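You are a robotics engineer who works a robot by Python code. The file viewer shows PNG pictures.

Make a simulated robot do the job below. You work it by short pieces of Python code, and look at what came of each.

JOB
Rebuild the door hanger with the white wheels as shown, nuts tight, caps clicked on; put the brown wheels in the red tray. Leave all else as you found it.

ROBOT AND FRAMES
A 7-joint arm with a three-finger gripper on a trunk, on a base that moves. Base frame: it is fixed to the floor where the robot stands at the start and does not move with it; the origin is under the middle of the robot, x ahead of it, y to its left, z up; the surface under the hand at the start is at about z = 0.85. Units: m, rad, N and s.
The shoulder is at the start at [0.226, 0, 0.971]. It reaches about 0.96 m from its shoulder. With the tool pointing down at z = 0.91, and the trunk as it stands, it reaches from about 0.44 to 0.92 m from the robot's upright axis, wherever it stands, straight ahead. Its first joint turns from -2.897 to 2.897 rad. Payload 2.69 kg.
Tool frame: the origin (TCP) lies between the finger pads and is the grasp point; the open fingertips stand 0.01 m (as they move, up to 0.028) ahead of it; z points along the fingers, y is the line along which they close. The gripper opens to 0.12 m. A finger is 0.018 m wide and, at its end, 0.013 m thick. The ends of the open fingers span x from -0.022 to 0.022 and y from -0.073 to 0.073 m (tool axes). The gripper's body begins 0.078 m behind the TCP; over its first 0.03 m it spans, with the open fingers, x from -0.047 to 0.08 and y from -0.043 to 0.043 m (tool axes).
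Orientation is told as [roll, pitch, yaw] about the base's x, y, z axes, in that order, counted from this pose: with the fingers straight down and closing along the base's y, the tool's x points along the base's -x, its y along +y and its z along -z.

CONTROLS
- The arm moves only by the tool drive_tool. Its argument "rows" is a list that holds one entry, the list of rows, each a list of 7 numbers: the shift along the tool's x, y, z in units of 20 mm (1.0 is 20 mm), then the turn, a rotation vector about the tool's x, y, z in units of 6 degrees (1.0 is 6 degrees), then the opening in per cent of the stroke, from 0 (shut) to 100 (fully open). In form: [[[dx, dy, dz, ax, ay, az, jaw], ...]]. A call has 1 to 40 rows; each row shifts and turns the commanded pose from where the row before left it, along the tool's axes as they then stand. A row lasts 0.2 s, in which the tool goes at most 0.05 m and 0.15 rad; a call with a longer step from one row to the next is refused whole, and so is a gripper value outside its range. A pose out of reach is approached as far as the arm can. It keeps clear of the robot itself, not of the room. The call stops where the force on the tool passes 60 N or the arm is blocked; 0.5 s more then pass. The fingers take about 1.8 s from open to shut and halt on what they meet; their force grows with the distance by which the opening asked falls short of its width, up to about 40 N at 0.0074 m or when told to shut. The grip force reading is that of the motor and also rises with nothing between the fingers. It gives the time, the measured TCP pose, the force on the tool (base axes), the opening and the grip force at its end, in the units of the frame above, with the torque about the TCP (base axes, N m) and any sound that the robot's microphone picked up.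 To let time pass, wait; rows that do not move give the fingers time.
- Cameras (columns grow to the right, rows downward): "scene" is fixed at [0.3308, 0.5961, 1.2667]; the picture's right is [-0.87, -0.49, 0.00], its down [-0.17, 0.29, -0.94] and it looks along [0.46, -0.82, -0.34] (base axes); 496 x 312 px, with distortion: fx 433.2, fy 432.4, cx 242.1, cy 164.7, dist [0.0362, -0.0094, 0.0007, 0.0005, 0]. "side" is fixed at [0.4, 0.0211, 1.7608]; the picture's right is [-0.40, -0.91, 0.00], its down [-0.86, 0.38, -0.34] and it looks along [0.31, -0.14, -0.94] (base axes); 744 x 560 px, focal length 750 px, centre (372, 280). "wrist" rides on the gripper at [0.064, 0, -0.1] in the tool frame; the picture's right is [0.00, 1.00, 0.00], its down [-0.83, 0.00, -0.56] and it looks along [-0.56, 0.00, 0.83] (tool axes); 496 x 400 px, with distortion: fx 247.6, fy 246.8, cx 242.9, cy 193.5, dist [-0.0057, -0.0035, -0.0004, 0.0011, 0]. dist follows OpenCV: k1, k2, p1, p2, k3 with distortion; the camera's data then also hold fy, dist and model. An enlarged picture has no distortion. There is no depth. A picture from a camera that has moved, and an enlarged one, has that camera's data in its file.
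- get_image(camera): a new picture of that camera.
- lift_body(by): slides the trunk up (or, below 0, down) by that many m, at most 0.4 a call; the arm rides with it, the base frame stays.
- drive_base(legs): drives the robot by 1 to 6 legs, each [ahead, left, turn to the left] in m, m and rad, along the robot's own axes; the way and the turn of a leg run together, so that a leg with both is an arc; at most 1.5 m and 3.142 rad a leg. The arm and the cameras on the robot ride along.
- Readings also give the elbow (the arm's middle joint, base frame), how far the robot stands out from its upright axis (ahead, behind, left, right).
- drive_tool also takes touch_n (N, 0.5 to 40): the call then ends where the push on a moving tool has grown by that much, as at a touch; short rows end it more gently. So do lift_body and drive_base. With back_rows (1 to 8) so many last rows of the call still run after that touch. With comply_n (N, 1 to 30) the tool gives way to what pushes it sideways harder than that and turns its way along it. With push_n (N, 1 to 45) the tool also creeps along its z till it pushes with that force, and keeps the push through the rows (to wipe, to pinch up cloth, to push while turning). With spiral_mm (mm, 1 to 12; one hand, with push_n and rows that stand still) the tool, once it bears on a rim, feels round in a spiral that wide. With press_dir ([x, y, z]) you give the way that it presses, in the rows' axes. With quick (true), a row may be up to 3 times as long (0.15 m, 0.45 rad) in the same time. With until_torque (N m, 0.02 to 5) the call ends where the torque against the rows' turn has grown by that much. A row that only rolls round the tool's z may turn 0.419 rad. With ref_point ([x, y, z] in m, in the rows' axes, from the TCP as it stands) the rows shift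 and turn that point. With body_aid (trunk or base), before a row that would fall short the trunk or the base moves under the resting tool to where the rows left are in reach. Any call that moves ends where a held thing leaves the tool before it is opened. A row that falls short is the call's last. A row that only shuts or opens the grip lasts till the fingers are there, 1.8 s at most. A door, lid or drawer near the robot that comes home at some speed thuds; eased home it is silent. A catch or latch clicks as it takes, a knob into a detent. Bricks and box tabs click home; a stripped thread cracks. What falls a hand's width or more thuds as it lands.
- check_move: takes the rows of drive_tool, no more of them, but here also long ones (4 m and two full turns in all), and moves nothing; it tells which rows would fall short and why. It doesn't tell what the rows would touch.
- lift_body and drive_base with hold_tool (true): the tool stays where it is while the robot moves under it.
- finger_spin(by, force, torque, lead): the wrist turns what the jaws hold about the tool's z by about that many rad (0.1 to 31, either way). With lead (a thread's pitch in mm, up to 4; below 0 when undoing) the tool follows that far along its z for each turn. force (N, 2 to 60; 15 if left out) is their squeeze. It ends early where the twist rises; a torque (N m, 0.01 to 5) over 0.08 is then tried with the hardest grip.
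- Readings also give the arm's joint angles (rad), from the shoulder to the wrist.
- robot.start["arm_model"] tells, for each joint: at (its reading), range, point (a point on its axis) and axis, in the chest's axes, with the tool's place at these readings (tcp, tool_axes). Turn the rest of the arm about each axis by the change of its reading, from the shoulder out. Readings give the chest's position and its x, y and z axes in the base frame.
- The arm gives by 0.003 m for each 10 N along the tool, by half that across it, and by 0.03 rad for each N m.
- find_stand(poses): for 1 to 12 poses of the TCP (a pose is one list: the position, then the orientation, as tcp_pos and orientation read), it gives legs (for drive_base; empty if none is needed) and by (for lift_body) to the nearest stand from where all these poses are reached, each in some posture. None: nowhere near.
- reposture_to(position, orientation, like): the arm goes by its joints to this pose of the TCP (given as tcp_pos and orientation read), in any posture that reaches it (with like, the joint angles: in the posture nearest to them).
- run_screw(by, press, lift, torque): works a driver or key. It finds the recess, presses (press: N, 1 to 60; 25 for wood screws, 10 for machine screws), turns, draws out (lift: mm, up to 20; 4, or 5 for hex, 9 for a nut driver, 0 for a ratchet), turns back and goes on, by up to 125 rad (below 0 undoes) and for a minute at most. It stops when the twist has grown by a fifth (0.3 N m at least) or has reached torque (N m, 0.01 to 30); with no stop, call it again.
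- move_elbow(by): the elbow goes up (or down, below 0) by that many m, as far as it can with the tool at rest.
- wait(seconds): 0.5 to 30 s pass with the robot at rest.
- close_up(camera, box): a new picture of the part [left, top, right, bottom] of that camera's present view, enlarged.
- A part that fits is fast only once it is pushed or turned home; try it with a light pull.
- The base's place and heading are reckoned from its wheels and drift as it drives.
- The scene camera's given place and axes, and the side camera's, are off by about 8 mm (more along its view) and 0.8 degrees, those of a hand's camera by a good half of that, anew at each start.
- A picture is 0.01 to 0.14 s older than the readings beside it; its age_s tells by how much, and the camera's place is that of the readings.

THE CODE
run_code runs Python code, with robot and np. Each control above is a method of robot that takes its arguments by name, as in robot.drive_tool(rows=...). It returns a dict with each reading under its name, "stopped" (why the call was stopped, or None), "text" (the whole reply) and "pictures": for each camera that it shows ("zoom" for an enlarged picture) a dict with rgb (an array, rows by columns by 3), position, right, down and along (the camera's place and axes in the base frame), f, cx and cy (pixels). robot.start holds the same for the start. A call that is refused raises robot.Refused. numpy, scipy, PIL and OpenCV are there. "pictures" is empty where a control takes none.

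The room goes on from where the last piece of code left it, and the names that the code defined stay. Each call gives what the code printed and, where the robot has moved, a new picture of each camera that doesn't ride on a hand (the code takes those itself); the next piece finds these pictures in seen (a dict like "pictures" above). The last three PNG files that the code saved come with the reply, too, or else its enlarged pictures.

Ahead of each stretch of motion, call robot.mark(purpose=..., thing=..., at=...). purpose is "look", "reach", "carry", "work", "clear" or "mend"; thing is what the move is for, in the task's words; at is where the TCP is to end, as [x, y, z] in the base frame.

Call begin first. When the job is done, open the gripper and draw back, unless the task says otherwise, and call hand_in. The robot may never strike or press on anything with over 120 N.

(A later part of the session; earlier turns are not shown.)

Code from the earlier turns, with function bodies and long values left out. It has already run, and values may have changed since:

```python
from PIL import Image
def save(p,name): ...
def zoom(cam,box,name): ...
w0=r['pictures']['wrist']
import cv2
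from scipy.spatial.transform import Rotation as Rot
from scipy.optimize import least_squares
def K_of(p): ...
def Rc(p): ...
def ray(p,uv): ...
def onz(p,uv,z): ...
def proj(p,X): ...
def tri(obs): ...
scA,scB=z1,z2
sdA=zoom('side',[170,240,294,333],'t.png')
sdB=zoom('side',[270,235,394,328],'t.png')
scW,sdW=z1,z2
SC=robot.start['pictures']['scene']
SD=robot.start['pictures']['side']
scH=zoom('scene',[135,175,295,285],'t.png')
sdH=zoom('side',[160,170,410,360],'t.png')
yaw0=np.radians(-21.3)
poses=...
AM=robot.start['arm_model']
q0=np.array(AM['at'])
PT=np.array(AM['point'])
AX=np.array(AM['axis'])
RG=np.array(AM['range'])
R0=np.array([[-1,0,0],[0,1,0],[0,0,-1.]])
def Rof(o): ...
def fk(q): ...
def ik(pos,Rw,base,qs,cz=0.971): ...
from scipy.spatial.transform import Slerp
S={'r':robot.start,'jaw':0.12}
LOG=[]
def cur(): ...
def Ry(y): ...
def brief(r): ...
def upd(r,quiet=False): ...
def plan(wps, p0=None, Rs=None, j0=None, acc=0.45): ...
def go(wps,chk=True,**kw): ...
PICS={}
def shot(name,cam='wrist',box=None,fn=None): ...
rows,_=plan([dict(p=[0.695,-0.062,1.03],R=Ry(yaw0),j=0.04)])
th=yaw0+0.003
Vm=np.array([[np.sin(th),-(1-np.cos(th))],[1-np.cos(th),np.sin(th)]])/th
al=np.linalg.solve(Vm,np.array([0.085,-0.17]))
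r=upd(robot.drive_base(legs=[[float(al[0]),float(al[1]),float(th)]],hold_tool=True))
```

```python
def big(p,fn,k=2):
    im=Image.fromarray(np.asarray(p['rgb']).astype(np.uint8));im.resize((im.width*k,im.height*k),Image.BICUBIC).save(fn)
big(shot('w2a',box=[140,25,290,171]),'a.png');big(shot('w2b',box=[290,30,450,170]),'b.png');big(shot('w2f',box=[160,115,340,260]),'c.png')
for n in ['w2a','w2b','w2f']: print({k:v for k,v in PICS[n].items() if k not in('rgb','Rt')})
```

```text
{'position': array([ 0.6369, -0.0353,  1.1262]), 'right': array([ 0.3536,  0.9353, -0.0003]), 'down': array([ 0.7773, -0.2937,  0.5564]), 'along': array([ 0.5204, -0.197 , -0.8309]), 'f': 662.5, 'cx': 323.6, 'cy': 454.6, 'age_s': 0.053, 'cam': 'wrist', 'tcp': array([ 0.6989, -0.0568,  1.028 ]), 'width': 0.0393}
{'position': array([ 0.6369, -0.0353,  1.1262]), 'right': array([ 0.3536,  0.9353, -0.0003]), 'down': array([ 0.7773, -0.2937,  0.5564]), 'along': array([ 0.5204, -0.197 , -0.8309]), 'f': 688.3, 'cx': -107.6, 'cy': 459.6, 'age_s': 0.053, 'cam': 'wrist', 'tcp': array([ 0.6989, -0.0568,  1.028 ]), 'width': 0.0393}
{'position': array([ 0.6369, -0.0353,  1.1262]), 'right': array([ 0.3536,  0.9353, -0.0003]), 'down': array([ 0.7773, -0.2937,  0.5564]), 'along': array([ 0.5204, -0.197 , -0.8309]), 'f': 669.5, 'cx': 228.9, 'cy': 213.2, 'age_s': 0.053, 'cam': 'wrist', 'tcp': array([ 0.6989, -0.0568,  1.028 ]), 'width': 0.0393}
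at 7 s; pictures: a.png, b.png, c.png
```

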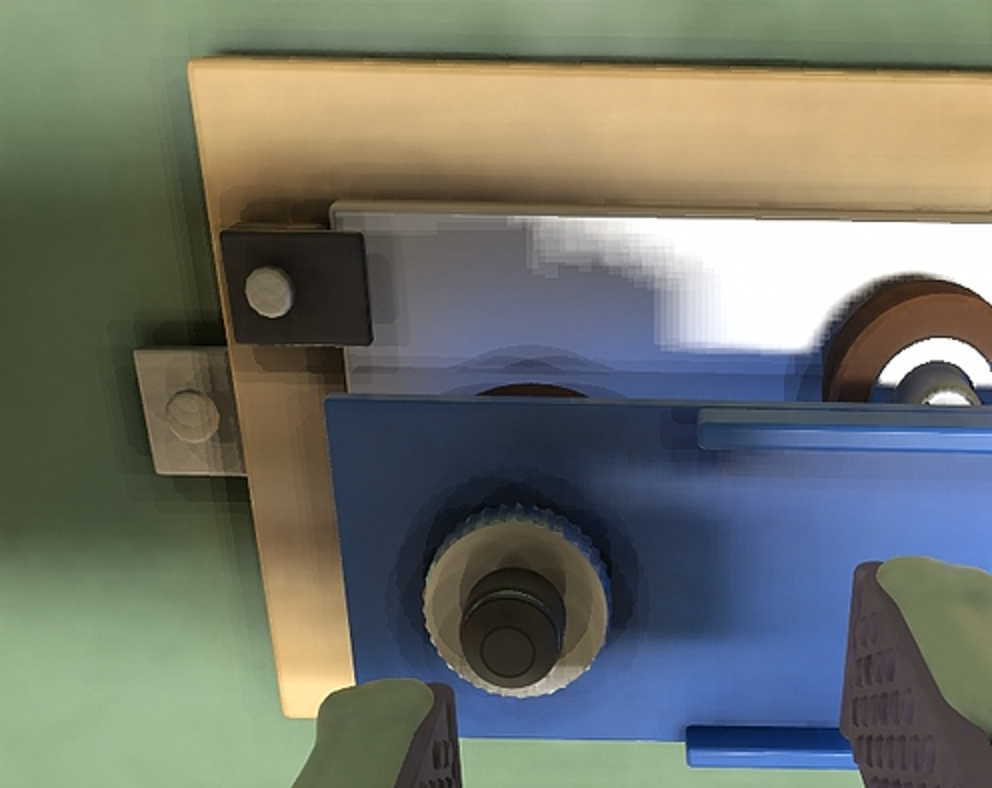

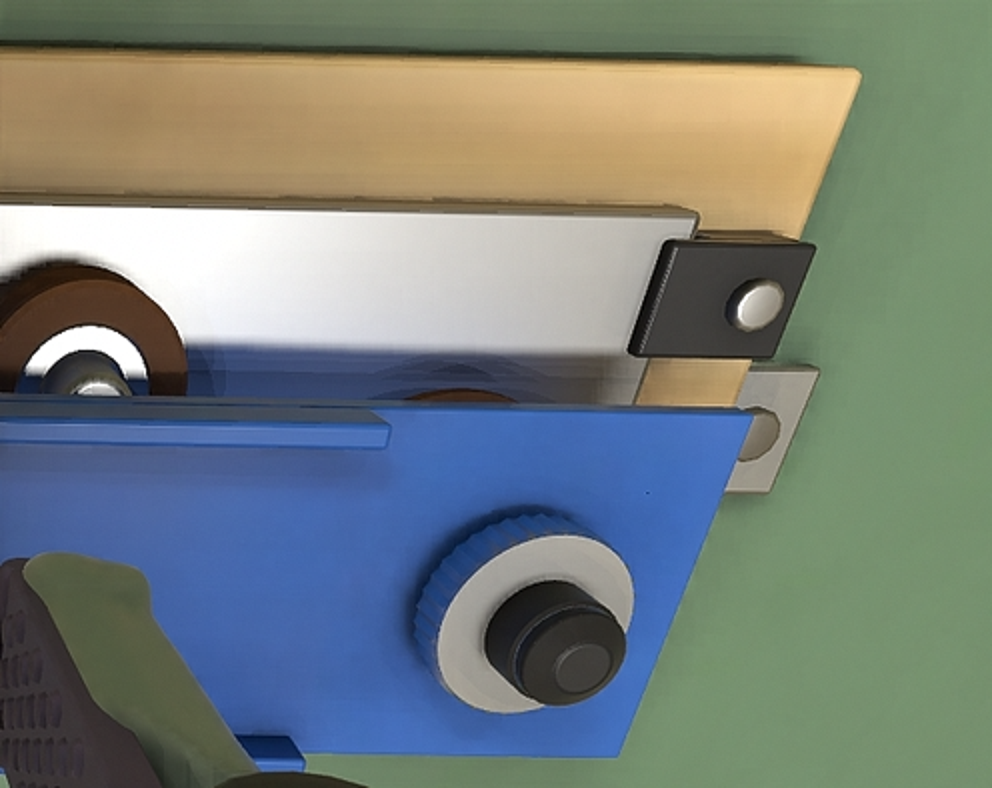

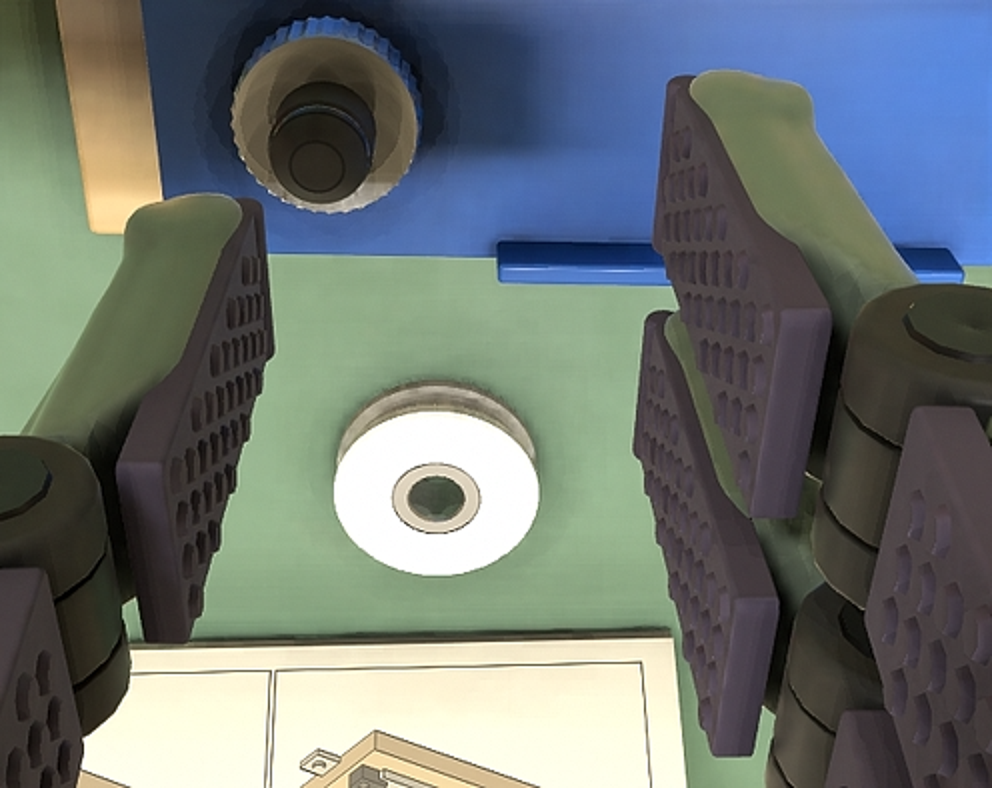

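```python
# nominal wrist cam in tool frame
p=PICS['w2'];tc0=p['Rt'].T@(p['position']-p['tcp']);Rc0=p['Rt'].T@Rc(p);print(tc0,Rc0)
tcN=np.array([0.064,0,-0.1]);an=np.arctan2(0.5567,0.8307)
RcN=np.array([[0,1,0],[-np.cos(an),0,-np.sin(an)],[-np.sin(an),0,np.cos(an)]]).T
def pin(p,Xc):
    K,d=K_of(p);return cv2.projectPoints(np.atleast_2d(Xc).astype(float),np.zeros(3),np.zeros(3),K,d)[0][:,0]
def pads(w,z1,z2,a,c):
    o=[]
    for xc,y in [(0,-w/2),(c,w/2),(-c,w/2)]:
        o+=[[xc+a,y,z1],[xc-a,y,z1],[xc+a,y,z2],[xc-a,y,z2]]
    return np.array(o)
padobs=np.array([(262,201),(273,355),(164,462),(189,640),(668,79),(653,244),(782,310),(751,514),(645,315),(635,453),(736,599),(712,752)])/2
def res(x):
    R=RcN@Rot.from_rotvec(x[3:6]).as_matrix();t=tcN+x[:3]
    X=pads(0.0393+x[10],x[6],x[7],x[8],x[9])
    return np.r_[(pin(PICS['w2f'],(X-t)@R)-padobs).ravel()/1.0,x[:3]/0.004,x[3:6]/0.008,(x[9]-0.013)/0.0002,x[10]/0.0007]
s=least_squares(res,np.r_[np.zeros(6),0.028,-0.01,0.009,0.013,0],x_scale=0.001);print(s.x,s.fun.round(1))
print(np.sqrt(np.diag(np.linalg.inv(s.jac.T@s.jac))))
im=Image.fromarray(w0['rgb'].astype(np.uint8))
im.crop((20,130,170,290)).resize((900,960),Image.BICUBIC).save('a.png');im.crop((330,130,480,300)).resize((900,1020),Image.BICUBIC).save('b.png')
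big(shot('s2z',cam='scene',box=[205,110,287,175]),'c.png')
```

```text
[ 0.0655 -0.0023 -0.0983] [[ 0.0035 -0.8315 -0.5556]
 [ 0.9999  0.0014  0.0042]
 [-0.0027 -0.5556  0.8314]]
[-0.0033 -0.0016 -0.      0.0358  0.012  -0.002   0.0273 -0.0205  0.0084  0.0125  0.002 ] [-4.3  0.6 -4.2 -3.   3.9 -0.1  2.7  1.9  2.3  1.9  2.2 -0.2 -2.3 -2.3 -2.3 -0.5  2.9 -0.5  1.7 -2.9 -1.3  0.5 -1.1  3.7 -0.8 -0.4 -0.   4.5  1.5
 -0.3 -2.6  2.9]
[0.0008 0.0003 0.004  0.0042 0.0025 0.002  0.0043 0.0041 0.0001 0.0001 0.0005]
at 7 s; pictures: a.png, b.png, c.png
```

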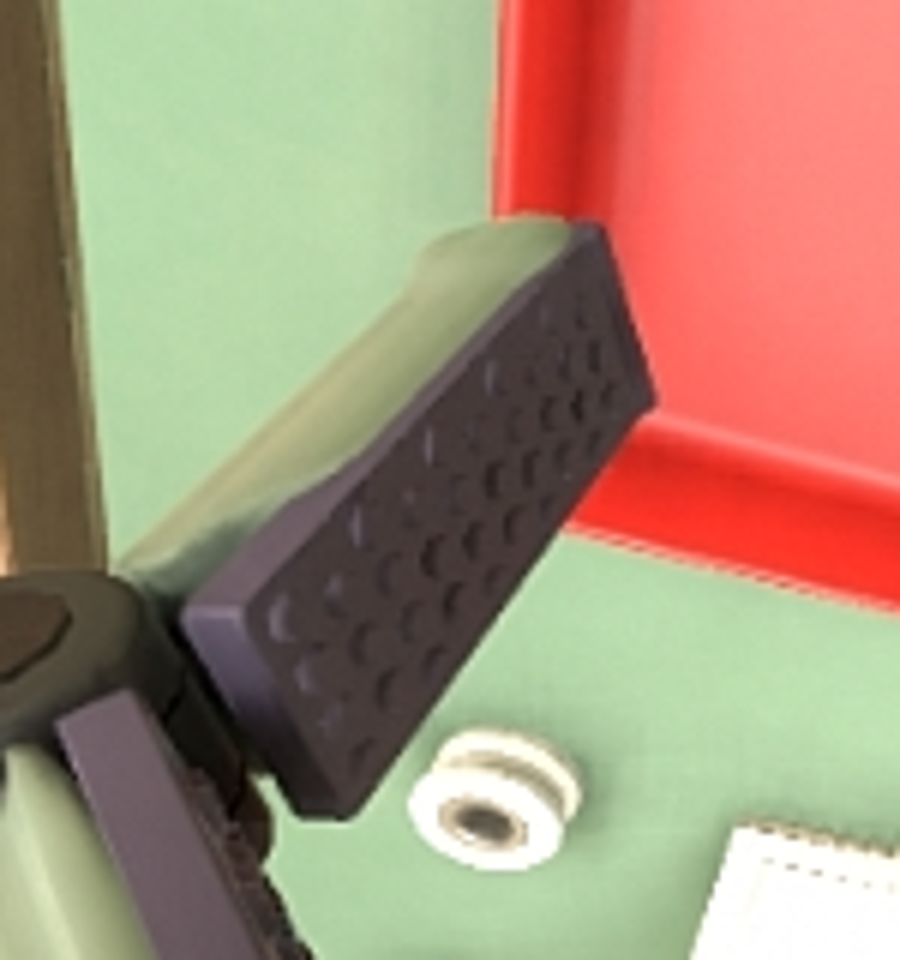

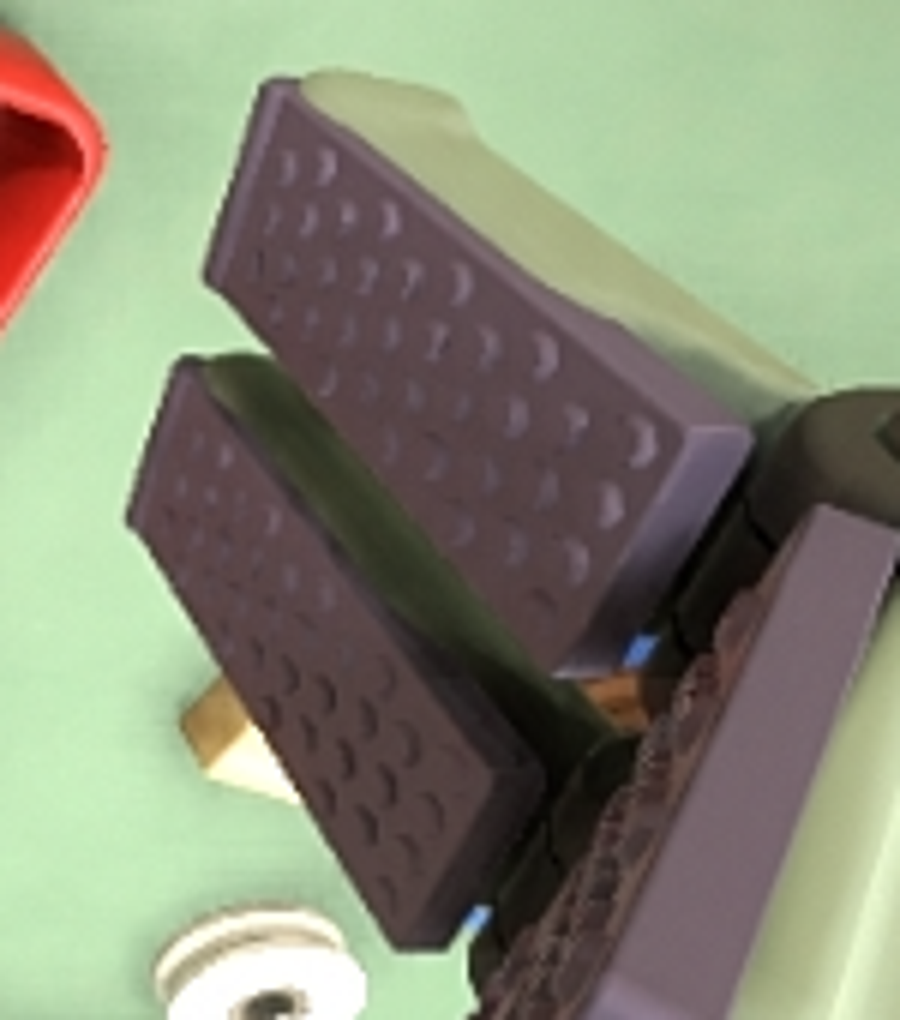

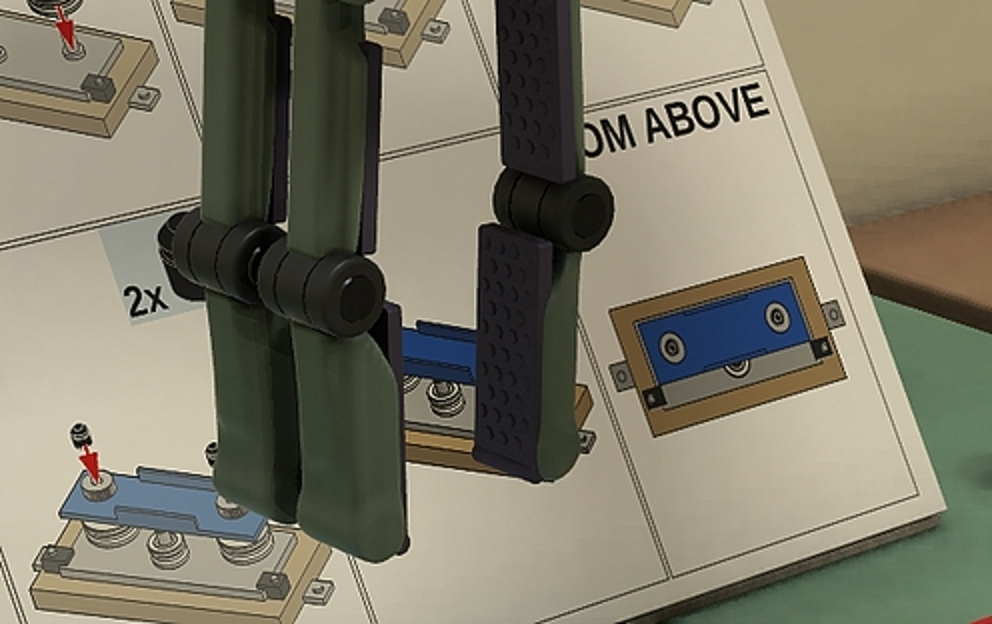

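```python
def tool_from_cam(p):
    U,_,Vt=np.linalg.svd(Rc(p)@RcN.T);Rt=U@Vt
    return np.array(p['position'])-Rt@tcN,Rt
def eul(R): return Rot.from_matrix(R@R0.T).as_euler('xyz')
def tool_fk(r):
    a,b,_=fk(np.array(r['joint angles']));C=np.array(r['chest axes']).T
    return np.array(r['chest position'])+C@a,C@b
for pic,r in [(w0,robot.start),(PICS['w1'],LOG[0]),(PICS['w2'],LOG[1])]:
    t,R=tool_from_cam(pic);t2,R2=tool_fk(r)
    print('cam',t,eul(R),'read',r['tcp_pos'],r['orientation'],'fk',t2,eul(R2))
for i in range(3):
    r=robot.get_image(camera='wrist');print(r['pictures']['wrist']['position'],r['pictures']['wrist']['along'],r.keys())
def pads(w,z1,z2,a1,a2,c,d1,d2):
    o=[]
    for xc,sg in [(0,-1),(c,1),(-c,1)]:
        y1=sg*(w/2+d1);y2=sg*(w/2+d2)
        o+=[[xc+a1,y1,z1],[xc-a1,y1,z1],[xc+a2,y2,z2],[xc-a2,y2,z2]]
    return np.array(o)
padobs0=np.r_[np.array([(603,226),(657,404),(240,613),(347,817)])/6+[20,130],np.array([(262,84),(204,280),(686,430),(552,674),(176,362),(127,524),(497,767),(394,947)])/6+[330,130]]
def res(x):
    R=RcN@Rot.from_rotvec(x[3:6]).as_matrix();t=tcN+x[:3]
    X=pads(0.0393,x[6],x[6]-x[7],*x[8:13]);X0=pads(0.12,0.0095,0.0095-x[7],x[8],x[9],x[10],x[13],x[14])
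    return np.r_[(pin(PICS['w2f'],(X-t)@R)-padobs).ravel()/1.0,(pin(w0,(X0-t)@R)-padobs0).ravel()/0.7,x[:3]/0.004,x[3:6]/0.008,(x[10]-0.013)/0.0002,x[11:15]/0.001]
s=least_squares(res,np.r_[np.zeros(6),0.028,0.045,0.009,0.009,0.013,0,0,0,0],x_scale=0.001);print(s.x,'\n',s.fun.round(1))
print(np.sqrt(np.diag(np.linalg.inv(s.jac.T@s.jac))))
```

```text
cam [ 0.5252 -0.3092  0.9971] [ 0.0004 -0.      0.0039] read [0.5255, -0.3087, 0.9985] [0.0, -0.001, 0.0] fk [ 0.526  -0.3093  0.9976] [-0.     -0.0002 -0.0002]
cam [ 0.6948 -0.0647  1.0269] [-0.0028  0.0041 -0.3711] read [0.6961, -0.0623, 1.0274] [-0.001, 0.003, -0.376] fk [ 0.6962 -0.0619  1.0282] [-0.0035  0.0039 -0.3744]
cam [ 0.6967 -0.0579  1.0262] [-0.0003  0.0004 -0.3615] read [0.6989, -0.0568, 1.028] [-0.003, -0.001, -0.365] fk [ 0.6983 -0.0571  1.0276] [-0.0023 -0.0008 -0.3664]
[ 0.6369 -0.0353  1.1262] [ 0.5204 -0.197  -0.8309] dict_keys(['stopped', 'text', 'taken', 'pictures'])
[ 0.6369 -0.0353  1.1262] [ 0.5204 -0.197  -0.8309] dict_keys(['stopped', 'text', 'taken', 'pictures'])
[ 0.6369 -0.0353  1.1262] [ 0.5204 -0.197  -0.8309] dict_keys(['stopped', 'text', 'taken', 'pictures'])
[ 0.0009 -0.0006  0.0033  0.0017  0.004  -0.0025  0.0278  0.0452  0.0088  0.0086  0.0128  0.0002  0.0019 -0.0005  0.0011] 
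 [-0.4  0.6  0.4 -1.  -0.1  0.7  0.1 -0.1  0.2  0.1 -0.1  1.2 -0.  -0.1 -0.6 -0.4  0.6  0.  -0.8 -0.8  0.2 -0.1  0.1  0.3 -0.5  0.1 -0.3  0.3 -0.2
 -0.7  1.3  0.   0.7 -0.8 -0.7  0.3  0.7 -0.6 -0.1 -0.4 -0.1  0.2 -0.6 -0.3 -0.4  1.2  0.4  0.3  0.2 -0.2  0.8  0.2  0.5 -0.3 -1.   0.2  1.9 -0.5
  1.1]
[0.0007 0.0003 0.0011 0.0044 0.0022 0.0011 0.0003 0.0005 0.0001 0.0001 0.0001 0.0002 0.0002 0.0006 0.0006]
at 7 s; pictures: none, as the robot has not moved
```

```python
HE=s.x.copy();tcW=tcN+HE[:3];RcW=RcN@Rot.from_rotvec(HE[3:6]).as_matrix()
def est(r=None):
    r=r or S['r'];t2,R2=tool_fk(r);t1=np.array(r['tcp_pos']);R1=Rof(r['orientation'])
    return (t1+t2)/2,Rot.from_matrix(np.array([R1,R2])).mean().as_matrix()
def cur(): return est()
for n in ['w2','w2a','w2b','w2f']: PICS[n]['tcp'],PICS[n]['Rt']=est(LOG[1])
def withpose(p,pos,R):
    q=dict(p);q['position']=pos;q['right'],q['down'],q['along']=R[:,0],R[:,1],R[:,2];return q
def W(p): return withpose(p,p['tcp']+p['Rt']@tcW,p['Rt']@RcW)
OB=[]
def add(p,cam,k,d,sig=1.0):
    for n,uv in d.items(): OB.append((p,cam,n,np.array(uv,float)/k,sig))
add(PICS['w2a'],'w',2,dict(capR=(507,651),pFR=(326,401),clR=(267,293),tabR=(192,417),wFR=(189,66),wBR=(283,717),rFR=(699,436),rBR=(687,759)))
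add(PICS['w2b'],'w',2,dict(capL=(583,668),pFL=(755,413),pBL=(617,757),clL=(758,305),wFL=(861,73),rFL=(388,436),rBL=(304,773)))
add(PICS['w2f'],'w',2,dict(whN=(436.5,498)))
add(sdH,'sd',1,dict(pBL=(120,254),pFL=(116,385),pFR=(598,364),pBR=(592,234),clL=(96,433),tabR=(687,364),tabL=(53,392),wFL=(72,519),wFR=(667,493),wBL=(82,255),wBR=(652,230),whN=(479,92)))
add(sdA,'sd',1,dict(capL=(294,174),pBL=(177,98),pFL=(169,366),rFL=(455,329),rBL=(457,75),clL=(129,464),tabL=(42,381)),1.5)
add(sdB,'sd',1,dict(capR=(391,174),pFR=(550,353),pBR=(539,87),clR=(622,444),rFR=(258,342),rBR=(251,88)),1.5)
add(scH,'sc',1,dict(clL=(128,221),tabL=(70,255),wFL=(140,273),wFR=(455,140),wBL=(44,190)))
add(scA,'sc',1,dict(capL=(191,64),pBL=(58,147),pFL=(160,222),rFL=(329,126),rBL=(227,62)),1.5)
add(scB,'sc',1,dict(capR=(227,37),pFR=(355,123),clR=(406,205),rFR=(212,143),rBR=(108,86)),1.5)
add(scW,'sc',1,dict(whS=(153,119),shR=(81,168)),1.5);add(sdW,'sd',1,dict(whS=(354,439),shR=(163,488)),1.5)
add(PICS['w2'],'w',1,dict(shL=(283,234)),1.0);add(SC,'sc',1,dict(shL=(161.5,208)));add(SD,'sd',1,dict(shL=(272,168)))
# gripper pad corners seen by the scene camera (tool-frame points)
pp=pads(0.0393,HE[6],HE[6]-HE[7],*HE[8:13]);t_,R_=est(LOG[1])
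TO=[(PICS['s2z'],'sc',t_+R_@pp[i],np.array(uv)/2,1.5) for i,uv in [(0,(536,480)),(1,(474,458)),(2,(533,240)),(3,(480,227)),(4,(409,551)),(6,(401,308))]]
def fixcam(p,x):
    return withpose(p,np.array(p['position'])+x[:3],Rot.from_rotvec(x[3:6]).as_matrix()@Rc(p))
def runBA():
    global LM,CX
    names=sorted({o[2] for o in OB});X0=[]
    for n in names:
        X0.append(tri([((W(o[0]) if o[1]=='w' else o[0]),o[3]) for o in OB if o[2]==n])[0])
    groups=[['pFL','pFR','pBL','pBR'],['wFL','wFR','wBL','wBR'],['capL','capR'],['clL','clR'],['tabL','tabR'],['rFL','rFR','rBL','rBR'],['shL','shR']]
    def res(x):
        c={'sc':x[:6],'sd':x[6:12]};L=dict(zip(names,x[12:].reshape(-1,3)));o=[]
        for p,cam,n,uv,sg in OB: o+=list((proj(W(p) if cam=='w' else fixcam(p,c[cam]),L[n])[0]-uv)/sg)
        for p,cam,X,uv,sg in TO: o+=list((proj(fixcam(p,c[cam]),X)[0]-uv)/sg)
        for g in groups:
            z=np.array([L[n][2] for n in g]);o+=list((z-z.mean())/0.0004)
        o+=list(x[:3]/0.02)+list(x[3:6]/0.02)+list(x[6:9]/0.02)+list(x[9:12]/0.02)
        return np.array(o)
    s=least_squares(res,np.r_[np.zeros(12),np.ravel(X0)],x_scale=0.001)
    LM=dict(zip(names,s.x[12:].reshape(-1,3)));CX={'sc':s.x[:6],'sd':s.x[6:12]}
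    print(CX,'rms',np.sqrt(np.mean(s.fun**2)),'max',abs(s.fun).max())
    for n in names: print(n,LM[n])
    return s
s=runBA();print(s.fun.round(1))
def F(p): return fixcam(p,CX['sc' if abs(p['position'][1]-0.5961)<0.01 else 'sd'])
```

```text
{'sc': array([ 0.0043, -0.021 , -0.0017,  0.0097,  0.0058, -0.0034]), 'sd': array([ 0.0057, -0.0066, -0.0089, -0.0056,  0.0049, -0.0121])} rms 0.5226877772467724 max 2.5573520946255144
capL [0.7519 0.044  0.9418]
capR [ 0.7023 -0.0804  0.9417]
clL [0.7319 0.0982 0.8843]
clR [ 0.6505 -0.1063  0.8843]
pBL [0.7887 0.0606 0.9136]
pBR [ 0.7175 -0.118   0.9137]
pFL [0.7361 0.0816 0.9138]
pFR [ 0.6653 -0.097   0.9137]
rBL [0.7662 0.008  0.9237]
rBR [ 0.7372 -0.0645  0.9235]
rFL [0.7165 0.0276 0.9237]
rFR [ 0.6877 -0.0449  0.9234]
shL [ 0.8937 -0.0681  0.8565]
shR [ 0.757  -0.4592  0.8565]
tabL [0.7662 0.1111 0.8581]
tabR [ 0.6663 -0.1391  0.8583]
wBL [0.8146 0.0779 0.8704]
wBR [ 0.7244 -0.1489  0.8704]
wFL [0.7068 0.1208 0.8705]
wFR [ 0.6167 -0.1057  0.8704]
whN [ 0.8183 -0.1079  0.8642]
whS [ 0.7441 -0.5125  0.8666]
[ 0.5  0.1 -0.3  0.1  1.   0.2  0.5  0.9 -0.6 -0.8 -0.   0.6  0.  -0.3  0.1 -0.2 -0.  -0.3 -0.8  0.5  0.  -0.  -0.  -0.   0.6  0.1 -0.2  0.2 -0.3
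 -0.7  0.1  0.  -0.  -0.  -0.2  1.  -0.1  0.4  0.4 -0.1  0.1  0.4  0.6  1.1  0.3  0.6  0.6 -0.8 -1.  -1.9  0.1  0.1  0.   0.6  0.1  0.   0.1 -0.2
  0.   0.1 -0.3  0.6  0.1  0.5 -0.4 -0.7 -0.3 -0.5 -0.5 -0.5  0.4  0.  -0.1 -0.2 -0.3  0.1  0.5  0.  -0.1 -0.2  0.2 -0.   0.5  0.2  0.4 -0.3  0.8
  1.   0.7  1.3 -0.2 -0.1 -0.3 -0.  -0.  -0.3 -0.6 -0.6 -0.5  0.1  0.3  0.3  0.4 -0.1 -0.1 -0.1  0.8 -0.3  0.1 -0.6 -0.3 -0.4 -0.3 -0.1  0.3  0.3
  0.1  0.2 -0.1 -0.2  0.1  0.3 -0.1 -0.5  0.1  0.4 -1.7 -0.1 -1.  -0.8  1.8  2.6 -0.5  0.1  0.3 -1.5 -0.2  0.4  0.3 -0.1 -0.2  0.   0.1  0.  -0.
 -0.   0.1 -0.1  0.  -0.  -0.2  0.2  0.3 -0.5  0.4 -0.1 -0.1  0.1  0.2 -1.  -0.1  0.5  0.3 -0.2  0.3 -0.3 -0.4 -0.3  0.2 -0.6]
at 7 s; pictures: none, as the robot has not moved
```

```python
def sil(p,uv,c):
    o,v=ray(p,uv);h=v[:2]/np.linalg.norm(v[:2]);d=np.array(c[:2])-o[:2]
    t=(d@h)/np.linalg.norm(v[:2]);return round(float(h[0]*d[1]-h[1]*d[0]),4),round(float(o[2]+t*v[2]),4)
def front(p,uv,c,r):
    o,v=ray(p,uv);nn=np.linalg.norm(v[:2]);h=v[:2]/nn;d=np.array(c[:2])-o[:2]
    e=h[0]*d[1]-h[1]*d[0];t=(d@h-np.sqrt(max(r*r-e*e,0)))/nn;return round(float(o[2]+t*v[2]),4)
a=F(scA);cL=LM['capL'];cR=LM['capR']
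print('cap',sil(a,(165,95),cL),sil(a,(220,95),cL),'nut',sil(a,(142,118),cL),sil(a,(245,115),cL),'wheel',sil(a,(115,243),cL),sil(a,(285,235),cL))
print('cap z: bottom',front(a,(193,121),cL,0.008),'groove',front(a,(192,93),cL,0.008),'shoulder',front(a,(192,84),cL,0.0075))
print('nut z',front(a,(194,136),cL,0.015),front(a,(195,162),cL,0.015))
print('wheel z',[front(a,(200,v),cL,0.025) for v in (242,252,271,281,291)])
big(shot('sa',cam='scene',box=[160,200,215,245]),'a.png')
big(shot('sb',cam='scene',box=[210,180,265,240]),'b.png')
U=(cL-cR);U[2]=0;print(np.linalg.norm(U));U/=np.linalg.norm(U);N=np.array([U[1],-U[0],0]);yawH=np.arctan2(N[1],N[0]);print(U,N,yawH)
Hc=(cL+cR)/2
for n in LM: print(n,round((LM[n]-Hc)@U,4),round((LM[n]-Hc)@N,4))
```

```text
cap (-0.0077, 0.9326) (0.0078, 0.9314) nut (-0.0146, 0.9259) (0.0147, 0.9246) wheel (-0.0245, 0.8865) (0.0247, 0.8849)
cap z: bottom 0.9277 groove 0.9366 shoulder 0.9391
nut z 0.9266 0.9184
wheel z [0.8983, 0.8951, 0.889, 0.8858, 0.8826]
0.13389233875072368
[0.3703 0.9289 0.    ] [ 0.9289 -0.3703  0.    ] -0.37934747208475467
capL 0.0669 0.0
capR -0.0669 -0.0
clL 0.11 -0.0387
clR -0.1102 -0.0385
pBL 0.096 0.0281
pBR -0.0963 0.0281
pFL 0.096 -0.0285
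pFR -0.0961 -0.0282
rBL 0.0388 0.0266
rBR -0.0393 0.0265
rFL 0.0386 -0.0268
rFR -0.0394 -0.0266
shL 0.0154 0.1732
shR -0.3985 0.1911
tabL 0.1346 -0.0115
tabR -0.1348 -0.0117
wBL 0.1217 0.0457
wBR -0.1224 0.0459
wFL 0.1216 -0.0702
wFR -0.1221 -0.0701
whN -0.0496 0.118
whS -0.4528 0.1989
at 7 s; pictures: a.png, b.png
```

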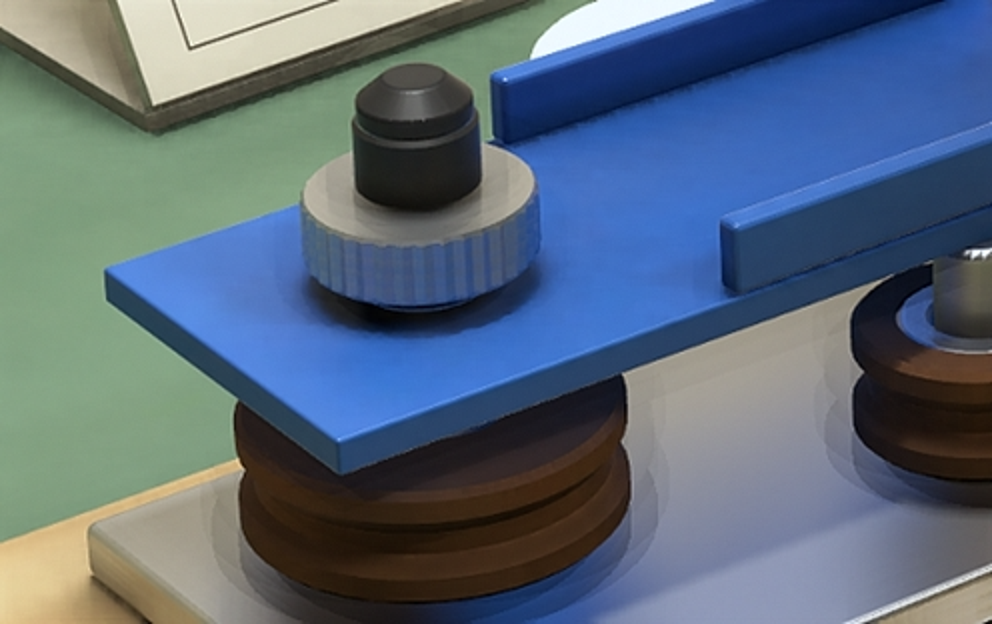

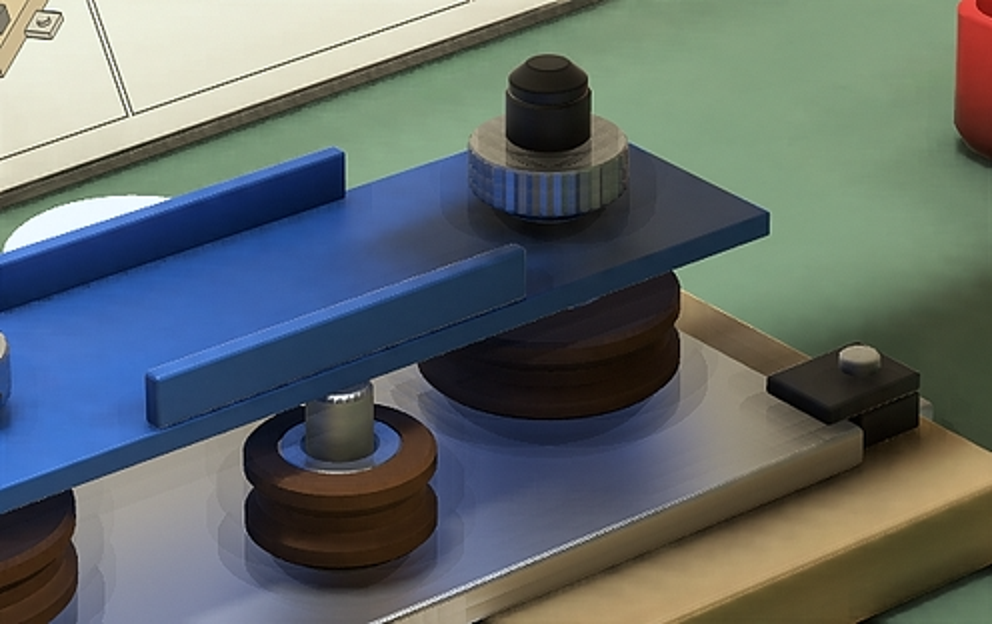

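```python
from PIL import ImageDraw
RH=Ry(yawH);Z=np.array([0,0,1.])
def H(u,n,z): 
    p=Hc+U*u+N*n;return np.array([p[0],p[1],z])
def at(c,z): return np.array([c[0],c[1],z])
def tip(w): return 0.028-(0.059-np.sqrt(0.059**2-(w/2-0.0175)**2))
def circ(c,r,z,n=72):
    a=np.linspace(0,2*np.pi,n,endpoint=False);return np.c_[c[0]+r*np.cos(a),c[1]+r*np.sin(a),np.full(n,z)]
def CAM(p): return W(p) if p['cam']=='wrist' else F(p)
def over(p,fn,circs=(),pts=(),k=2):
    im=Image.fromarray(np.asarray(p['rgb']).astype(np.uint8));im=im.resize((im.width*k,im.height*k),Image.BICUBIC);d=ImageDraw.Draw(im);q=CAM(p)
    for c,r,z in circs:
        for u,v in proj(q,circ(c,r,z,36))*k: d.ellipse([u-1.2,v-1.2,u+1.2,v+1.2],fill=(0,255,0))
    for X in pts:
        u,v=proj(q,X)[0]*k;d.line([u-5,v,u+5,v],fill=(255,0,0));d.line([u,v-5,u,v+5],fill=(255,0,0))
    im.save(fn)
def look(name,X,half=0.03,cam='wrist'):
    if cam=='wrist':
        t,R=cur();q=W(dict(w0,tcp=t,Rt=R));wd,ht=496,400
    elif cam=='scene': q=F(SC);wd,ht=496,312
    else: q=F(SD);wd,ht=744,560
    u,v=proj(q,X)[0];dep=(np.array(X)-q['position'])@q['along'];h=max(half/dep*q['f'],wd/12);g=h*ht/wd
    u=np.clip(u,h,wd-h);v=np.clip(v,g,ht-g)
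    return shot(name,cam=cam,box=[u-h,v-g,u+h,v+g])
def intool(X):
    t,R=cur();return R.T@(np.array(X)-t)
robot.mark(purpose='reach',thing='right cap',at=at(cR,0.956).tolist())
r=go([dict(p=at(cR,0.99),R=RH,j=0.032,b=0.015,v=0.12),dict(p=at(cR,0.976),v=0.08)])
p=look('c1',at(cR,0.935));over(p,'a.png',[(cR,0.0146,0.9266),(cR,0.0035,0.9418)],[at(cR,0.9418)])
p=look('c1s',at(cR,0.945),cam='scene');over(p,'b.png',[(cR,0.0146,0.9266)],[cur()[0]+cur()[1]@np.array([0.0088,-0.0162,tip(0.032)])])
print(cur()[0],eul(cur()[1]),intool(cR))
```

```text
t 8.0 tcp [0.702, -0.0809, 0.9763] ori [-0.001, 0.001, -0.373] F [0.0, -0.5, 0.5] T [0.02, 0.03, -0.01] w 0.0317 gf 0.0 stop None
   > joints allow a turn about the tool's z of: [1.396, -4.712]
[ 0.7013 -0.0802  0.9764] [-0.001   0.0004 -0.3741] [-0.001   0.0002  0.0346]
at 8 s; pictures: scene, side, a.png, b.png
```

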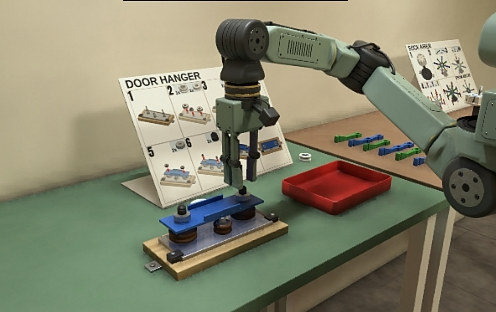

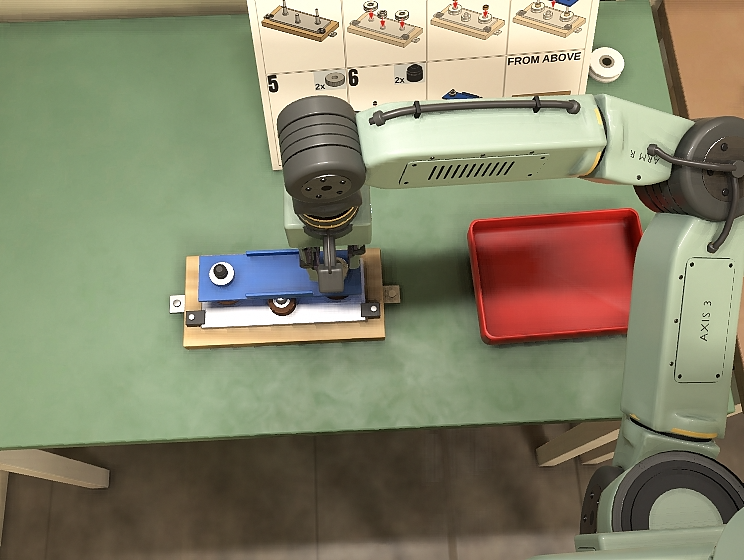

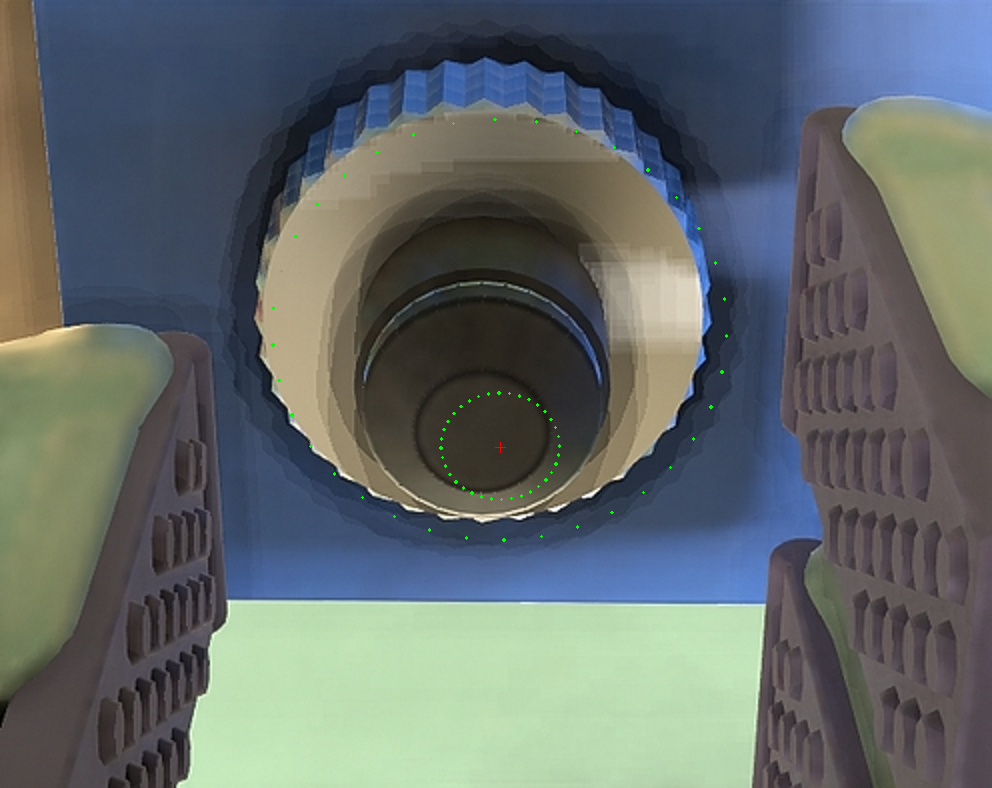

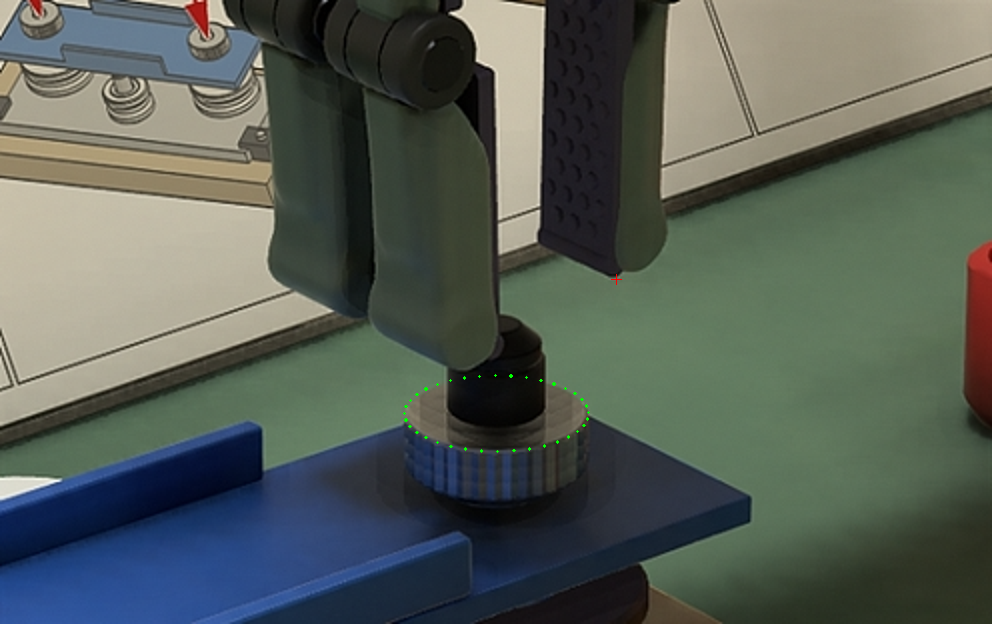

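```python
S['off']=np.zeros(3)
def cur():
    t,R=est();return t+S['off'],R
_upd=upd
def upd(r,quiet=False):
    S['off']=np.zeros(3);return _upd(r,quiet)
def fixby(p,uv,X,k=2):
    # correct the present TCP estimate from where known point X shows in wrist picture p
    Y=onz(W(p),np.array(uv)/k,X[2]);d=np.array(X)-Y
    S['off']=p['tcp']+d-est()[0];print('off',S['off'],'tcp',cur()[0],'X in tool',intool(X))
def grip(j,n=1,**kw):
    r=robot.drive_tool(rows=[[[0,0,0,0,0,0,float(j/0.12*100)]]*n],**kw);S['jaw']=j;return upd(r)
fixby(PICS['c1'],(482,432),at(cR,0.9418))
robot.mark(purpose='reach',thing='right cap',at=at(cR,0.9562).tolist())
r=go([dict(p=at(cR,0.9562)-U*0.0005,R=RH,j=0.024,v=0.05)],touch_n=6)
p=look('c2',at(cR,0.935));over(p,'a.png',[(cR,0.0146,0.9266),(cR,0.0039,0.9418)],[at(cR,0.9418)])
p=look('c2s',at(cR,0.935),cam='scene');over(p,'b.png',[(cR,0.0146,0.9266)],[cur()[0]+cur()[1]@np.array([0.0088,-0.0122,tip(0.024)])])
print(cur()[0],eul(cur()[1]),intool(cR))
```

```text
off [0.0013 0.0006 0.    ] tcp [ 0.7026 -0.0796  0.9764] X in tool [ 0.     -0.0009  0.0346]
t 9.3 tcp [0.6995, -0.082, 0.9558] ori [0.0, 0.0, -0.381] F [-0.5, 0.8, 0.3] T [-0.03, -0.01, 0.01] w 0.0246 gf 0.0 stop None
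   > joints allow a turn about the tool's z of: [1.396, -4.712]
[ 0.6991 -0.0813  0.9558] [ 0.0001  0.0007 -0.3799] [-0.0026  0.0021  0.014 ]
at 9 s; pictures: scene, side, a.png, b.png
```

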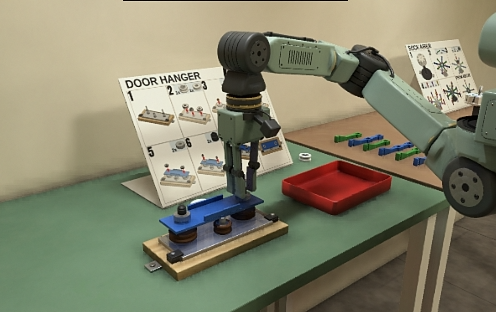

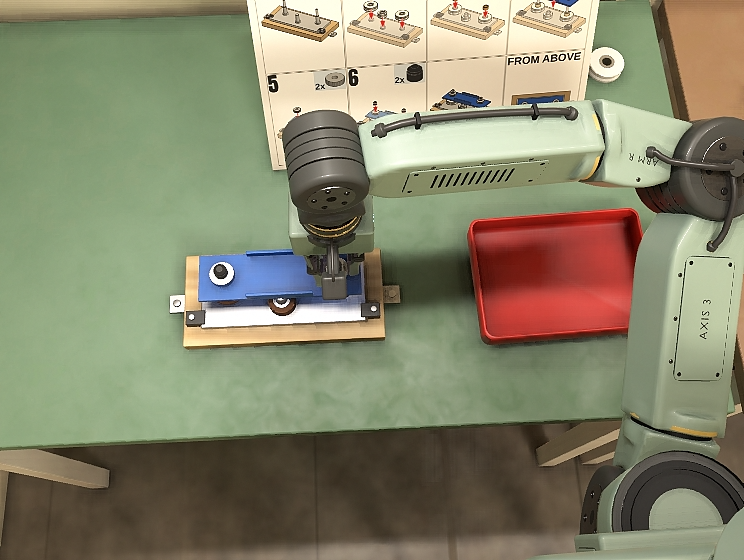

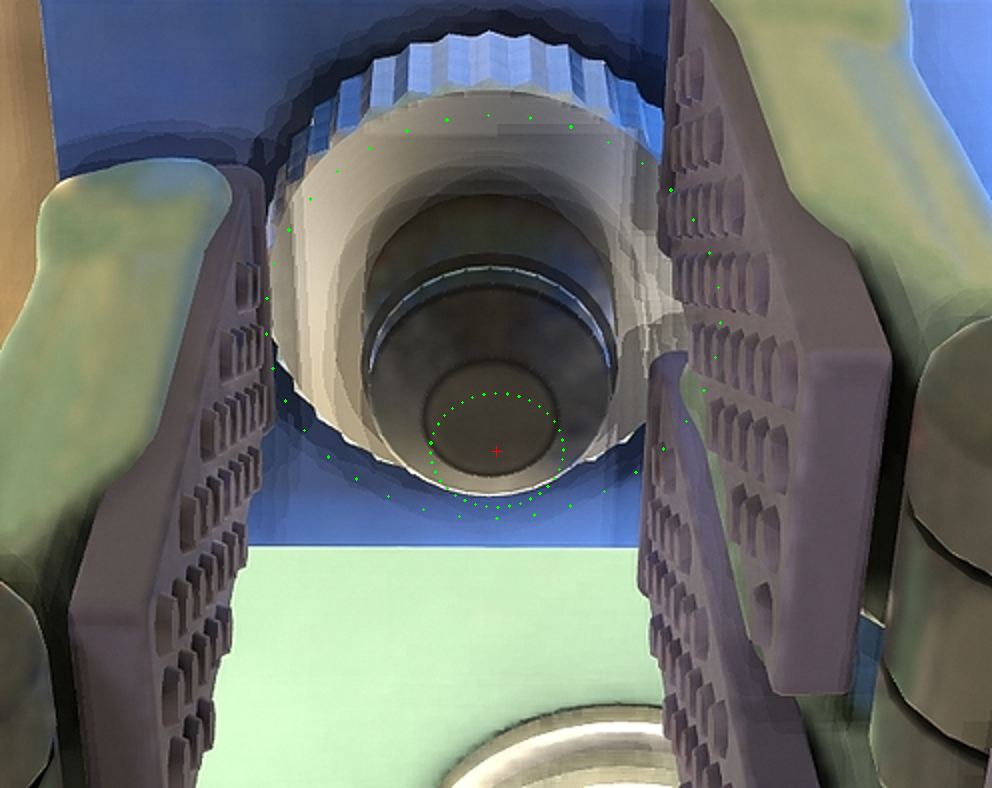

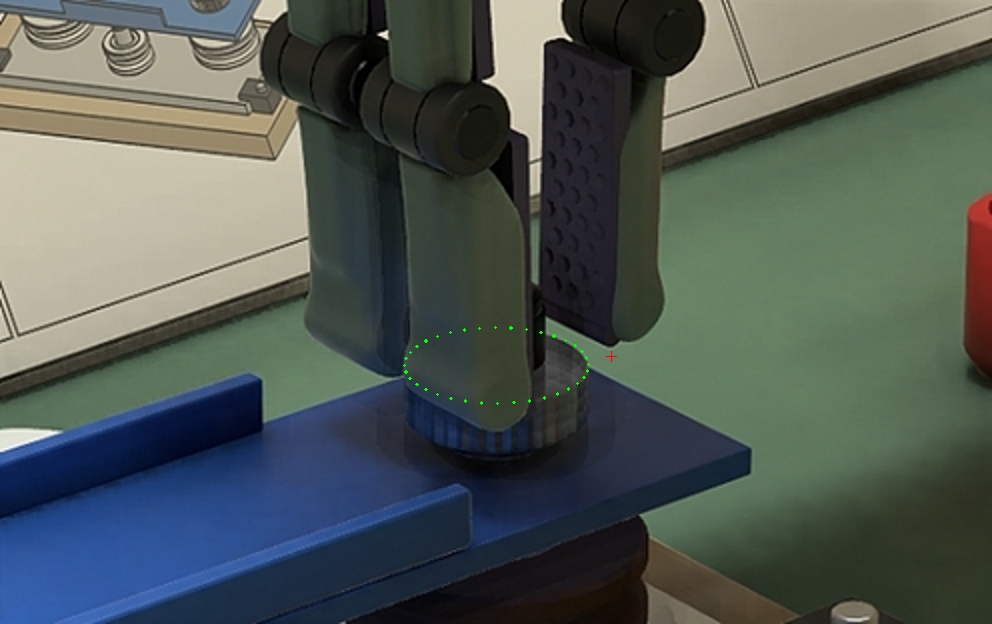

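```python
from scipy.ndimage import map_coordinates,gaussian_filter,gaussian_filter1d
def hc(X): X=np.array(X);return np.array([(X-Hc)@U,(X-Hc)@N,X[2]])
wa,wb=W(PICS['w2a']),W(PICS['w2b'])
for a_,b_ in [((222,232),(662,487)),((364,233),(549,495)),((373,345),(545,410)),((237,345),(659,406))]:
    print('clampR',hc(tri([(wa,np.array(a_)/2),(F(sdB),b_)])[0]))
for a_,b_ in [((817,243),(93,514)),((665,241),(211,508)),((629,355),(213,423)),((772,358),(95,428))]:
    print('clampL',hc(tri([(wb,np.array(a_)/2),(F(sdA),b_)])[0]))
for a_,b_ in [((134,350),(711,390)),((157,474),(708,340))]:
    print('tabR',hc(tri([(wa,np.array(a_)/2),(F(sdH),b_)])[0]))
print('steel',hc(tri([(wa,np.array((331,211))/2),(F(sdB),(575,512))])[0]),hc(tri([(wb,np.array((698,217))/2),(F(sdA),(188,524))])[0]),hc(onz(F(sdB),(559,139),0.8775)))
print('midwheel',hc(tri([(F(PICS['sb']),np.array((341,441))/2),(F(sdA),(669,365))])[0]))
p=shot('tmp',box=[0,0,496,400]);big(p,'a.png');print(p['f'],p['cx'],p['cy'])
```

```text
clampR [-0.1177 -0.047   0.8806]
clampR [-0.0947 -0.0469  0.8784]
clampR [-0.0946 -0.0297  0.8805]
clampR [-0.118  -0.0294  0.8799]
clampL [ 0.1176 -0.0477  0.881 ]
clampL [ 0.0943 -0.0472  0.8792]
clampL [ 0.094  -0.0299  0.8808]
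clampL [ 0.1176 -0.03    0.8814]
tabR [-0.1439 -0.0237  0.8582]
tabR [-0.1442 -0.0005  0.8571]
steel [-0.1    -0.0501  0.8768] [ 0.0989 -0.0504  0.8786] [-0.1003  0.0308  0.8775]
midwheel [ 0.0003 -0.0272  0.8984]
237.8 243.8 190.2
at 9 s; pictures: a.png
```

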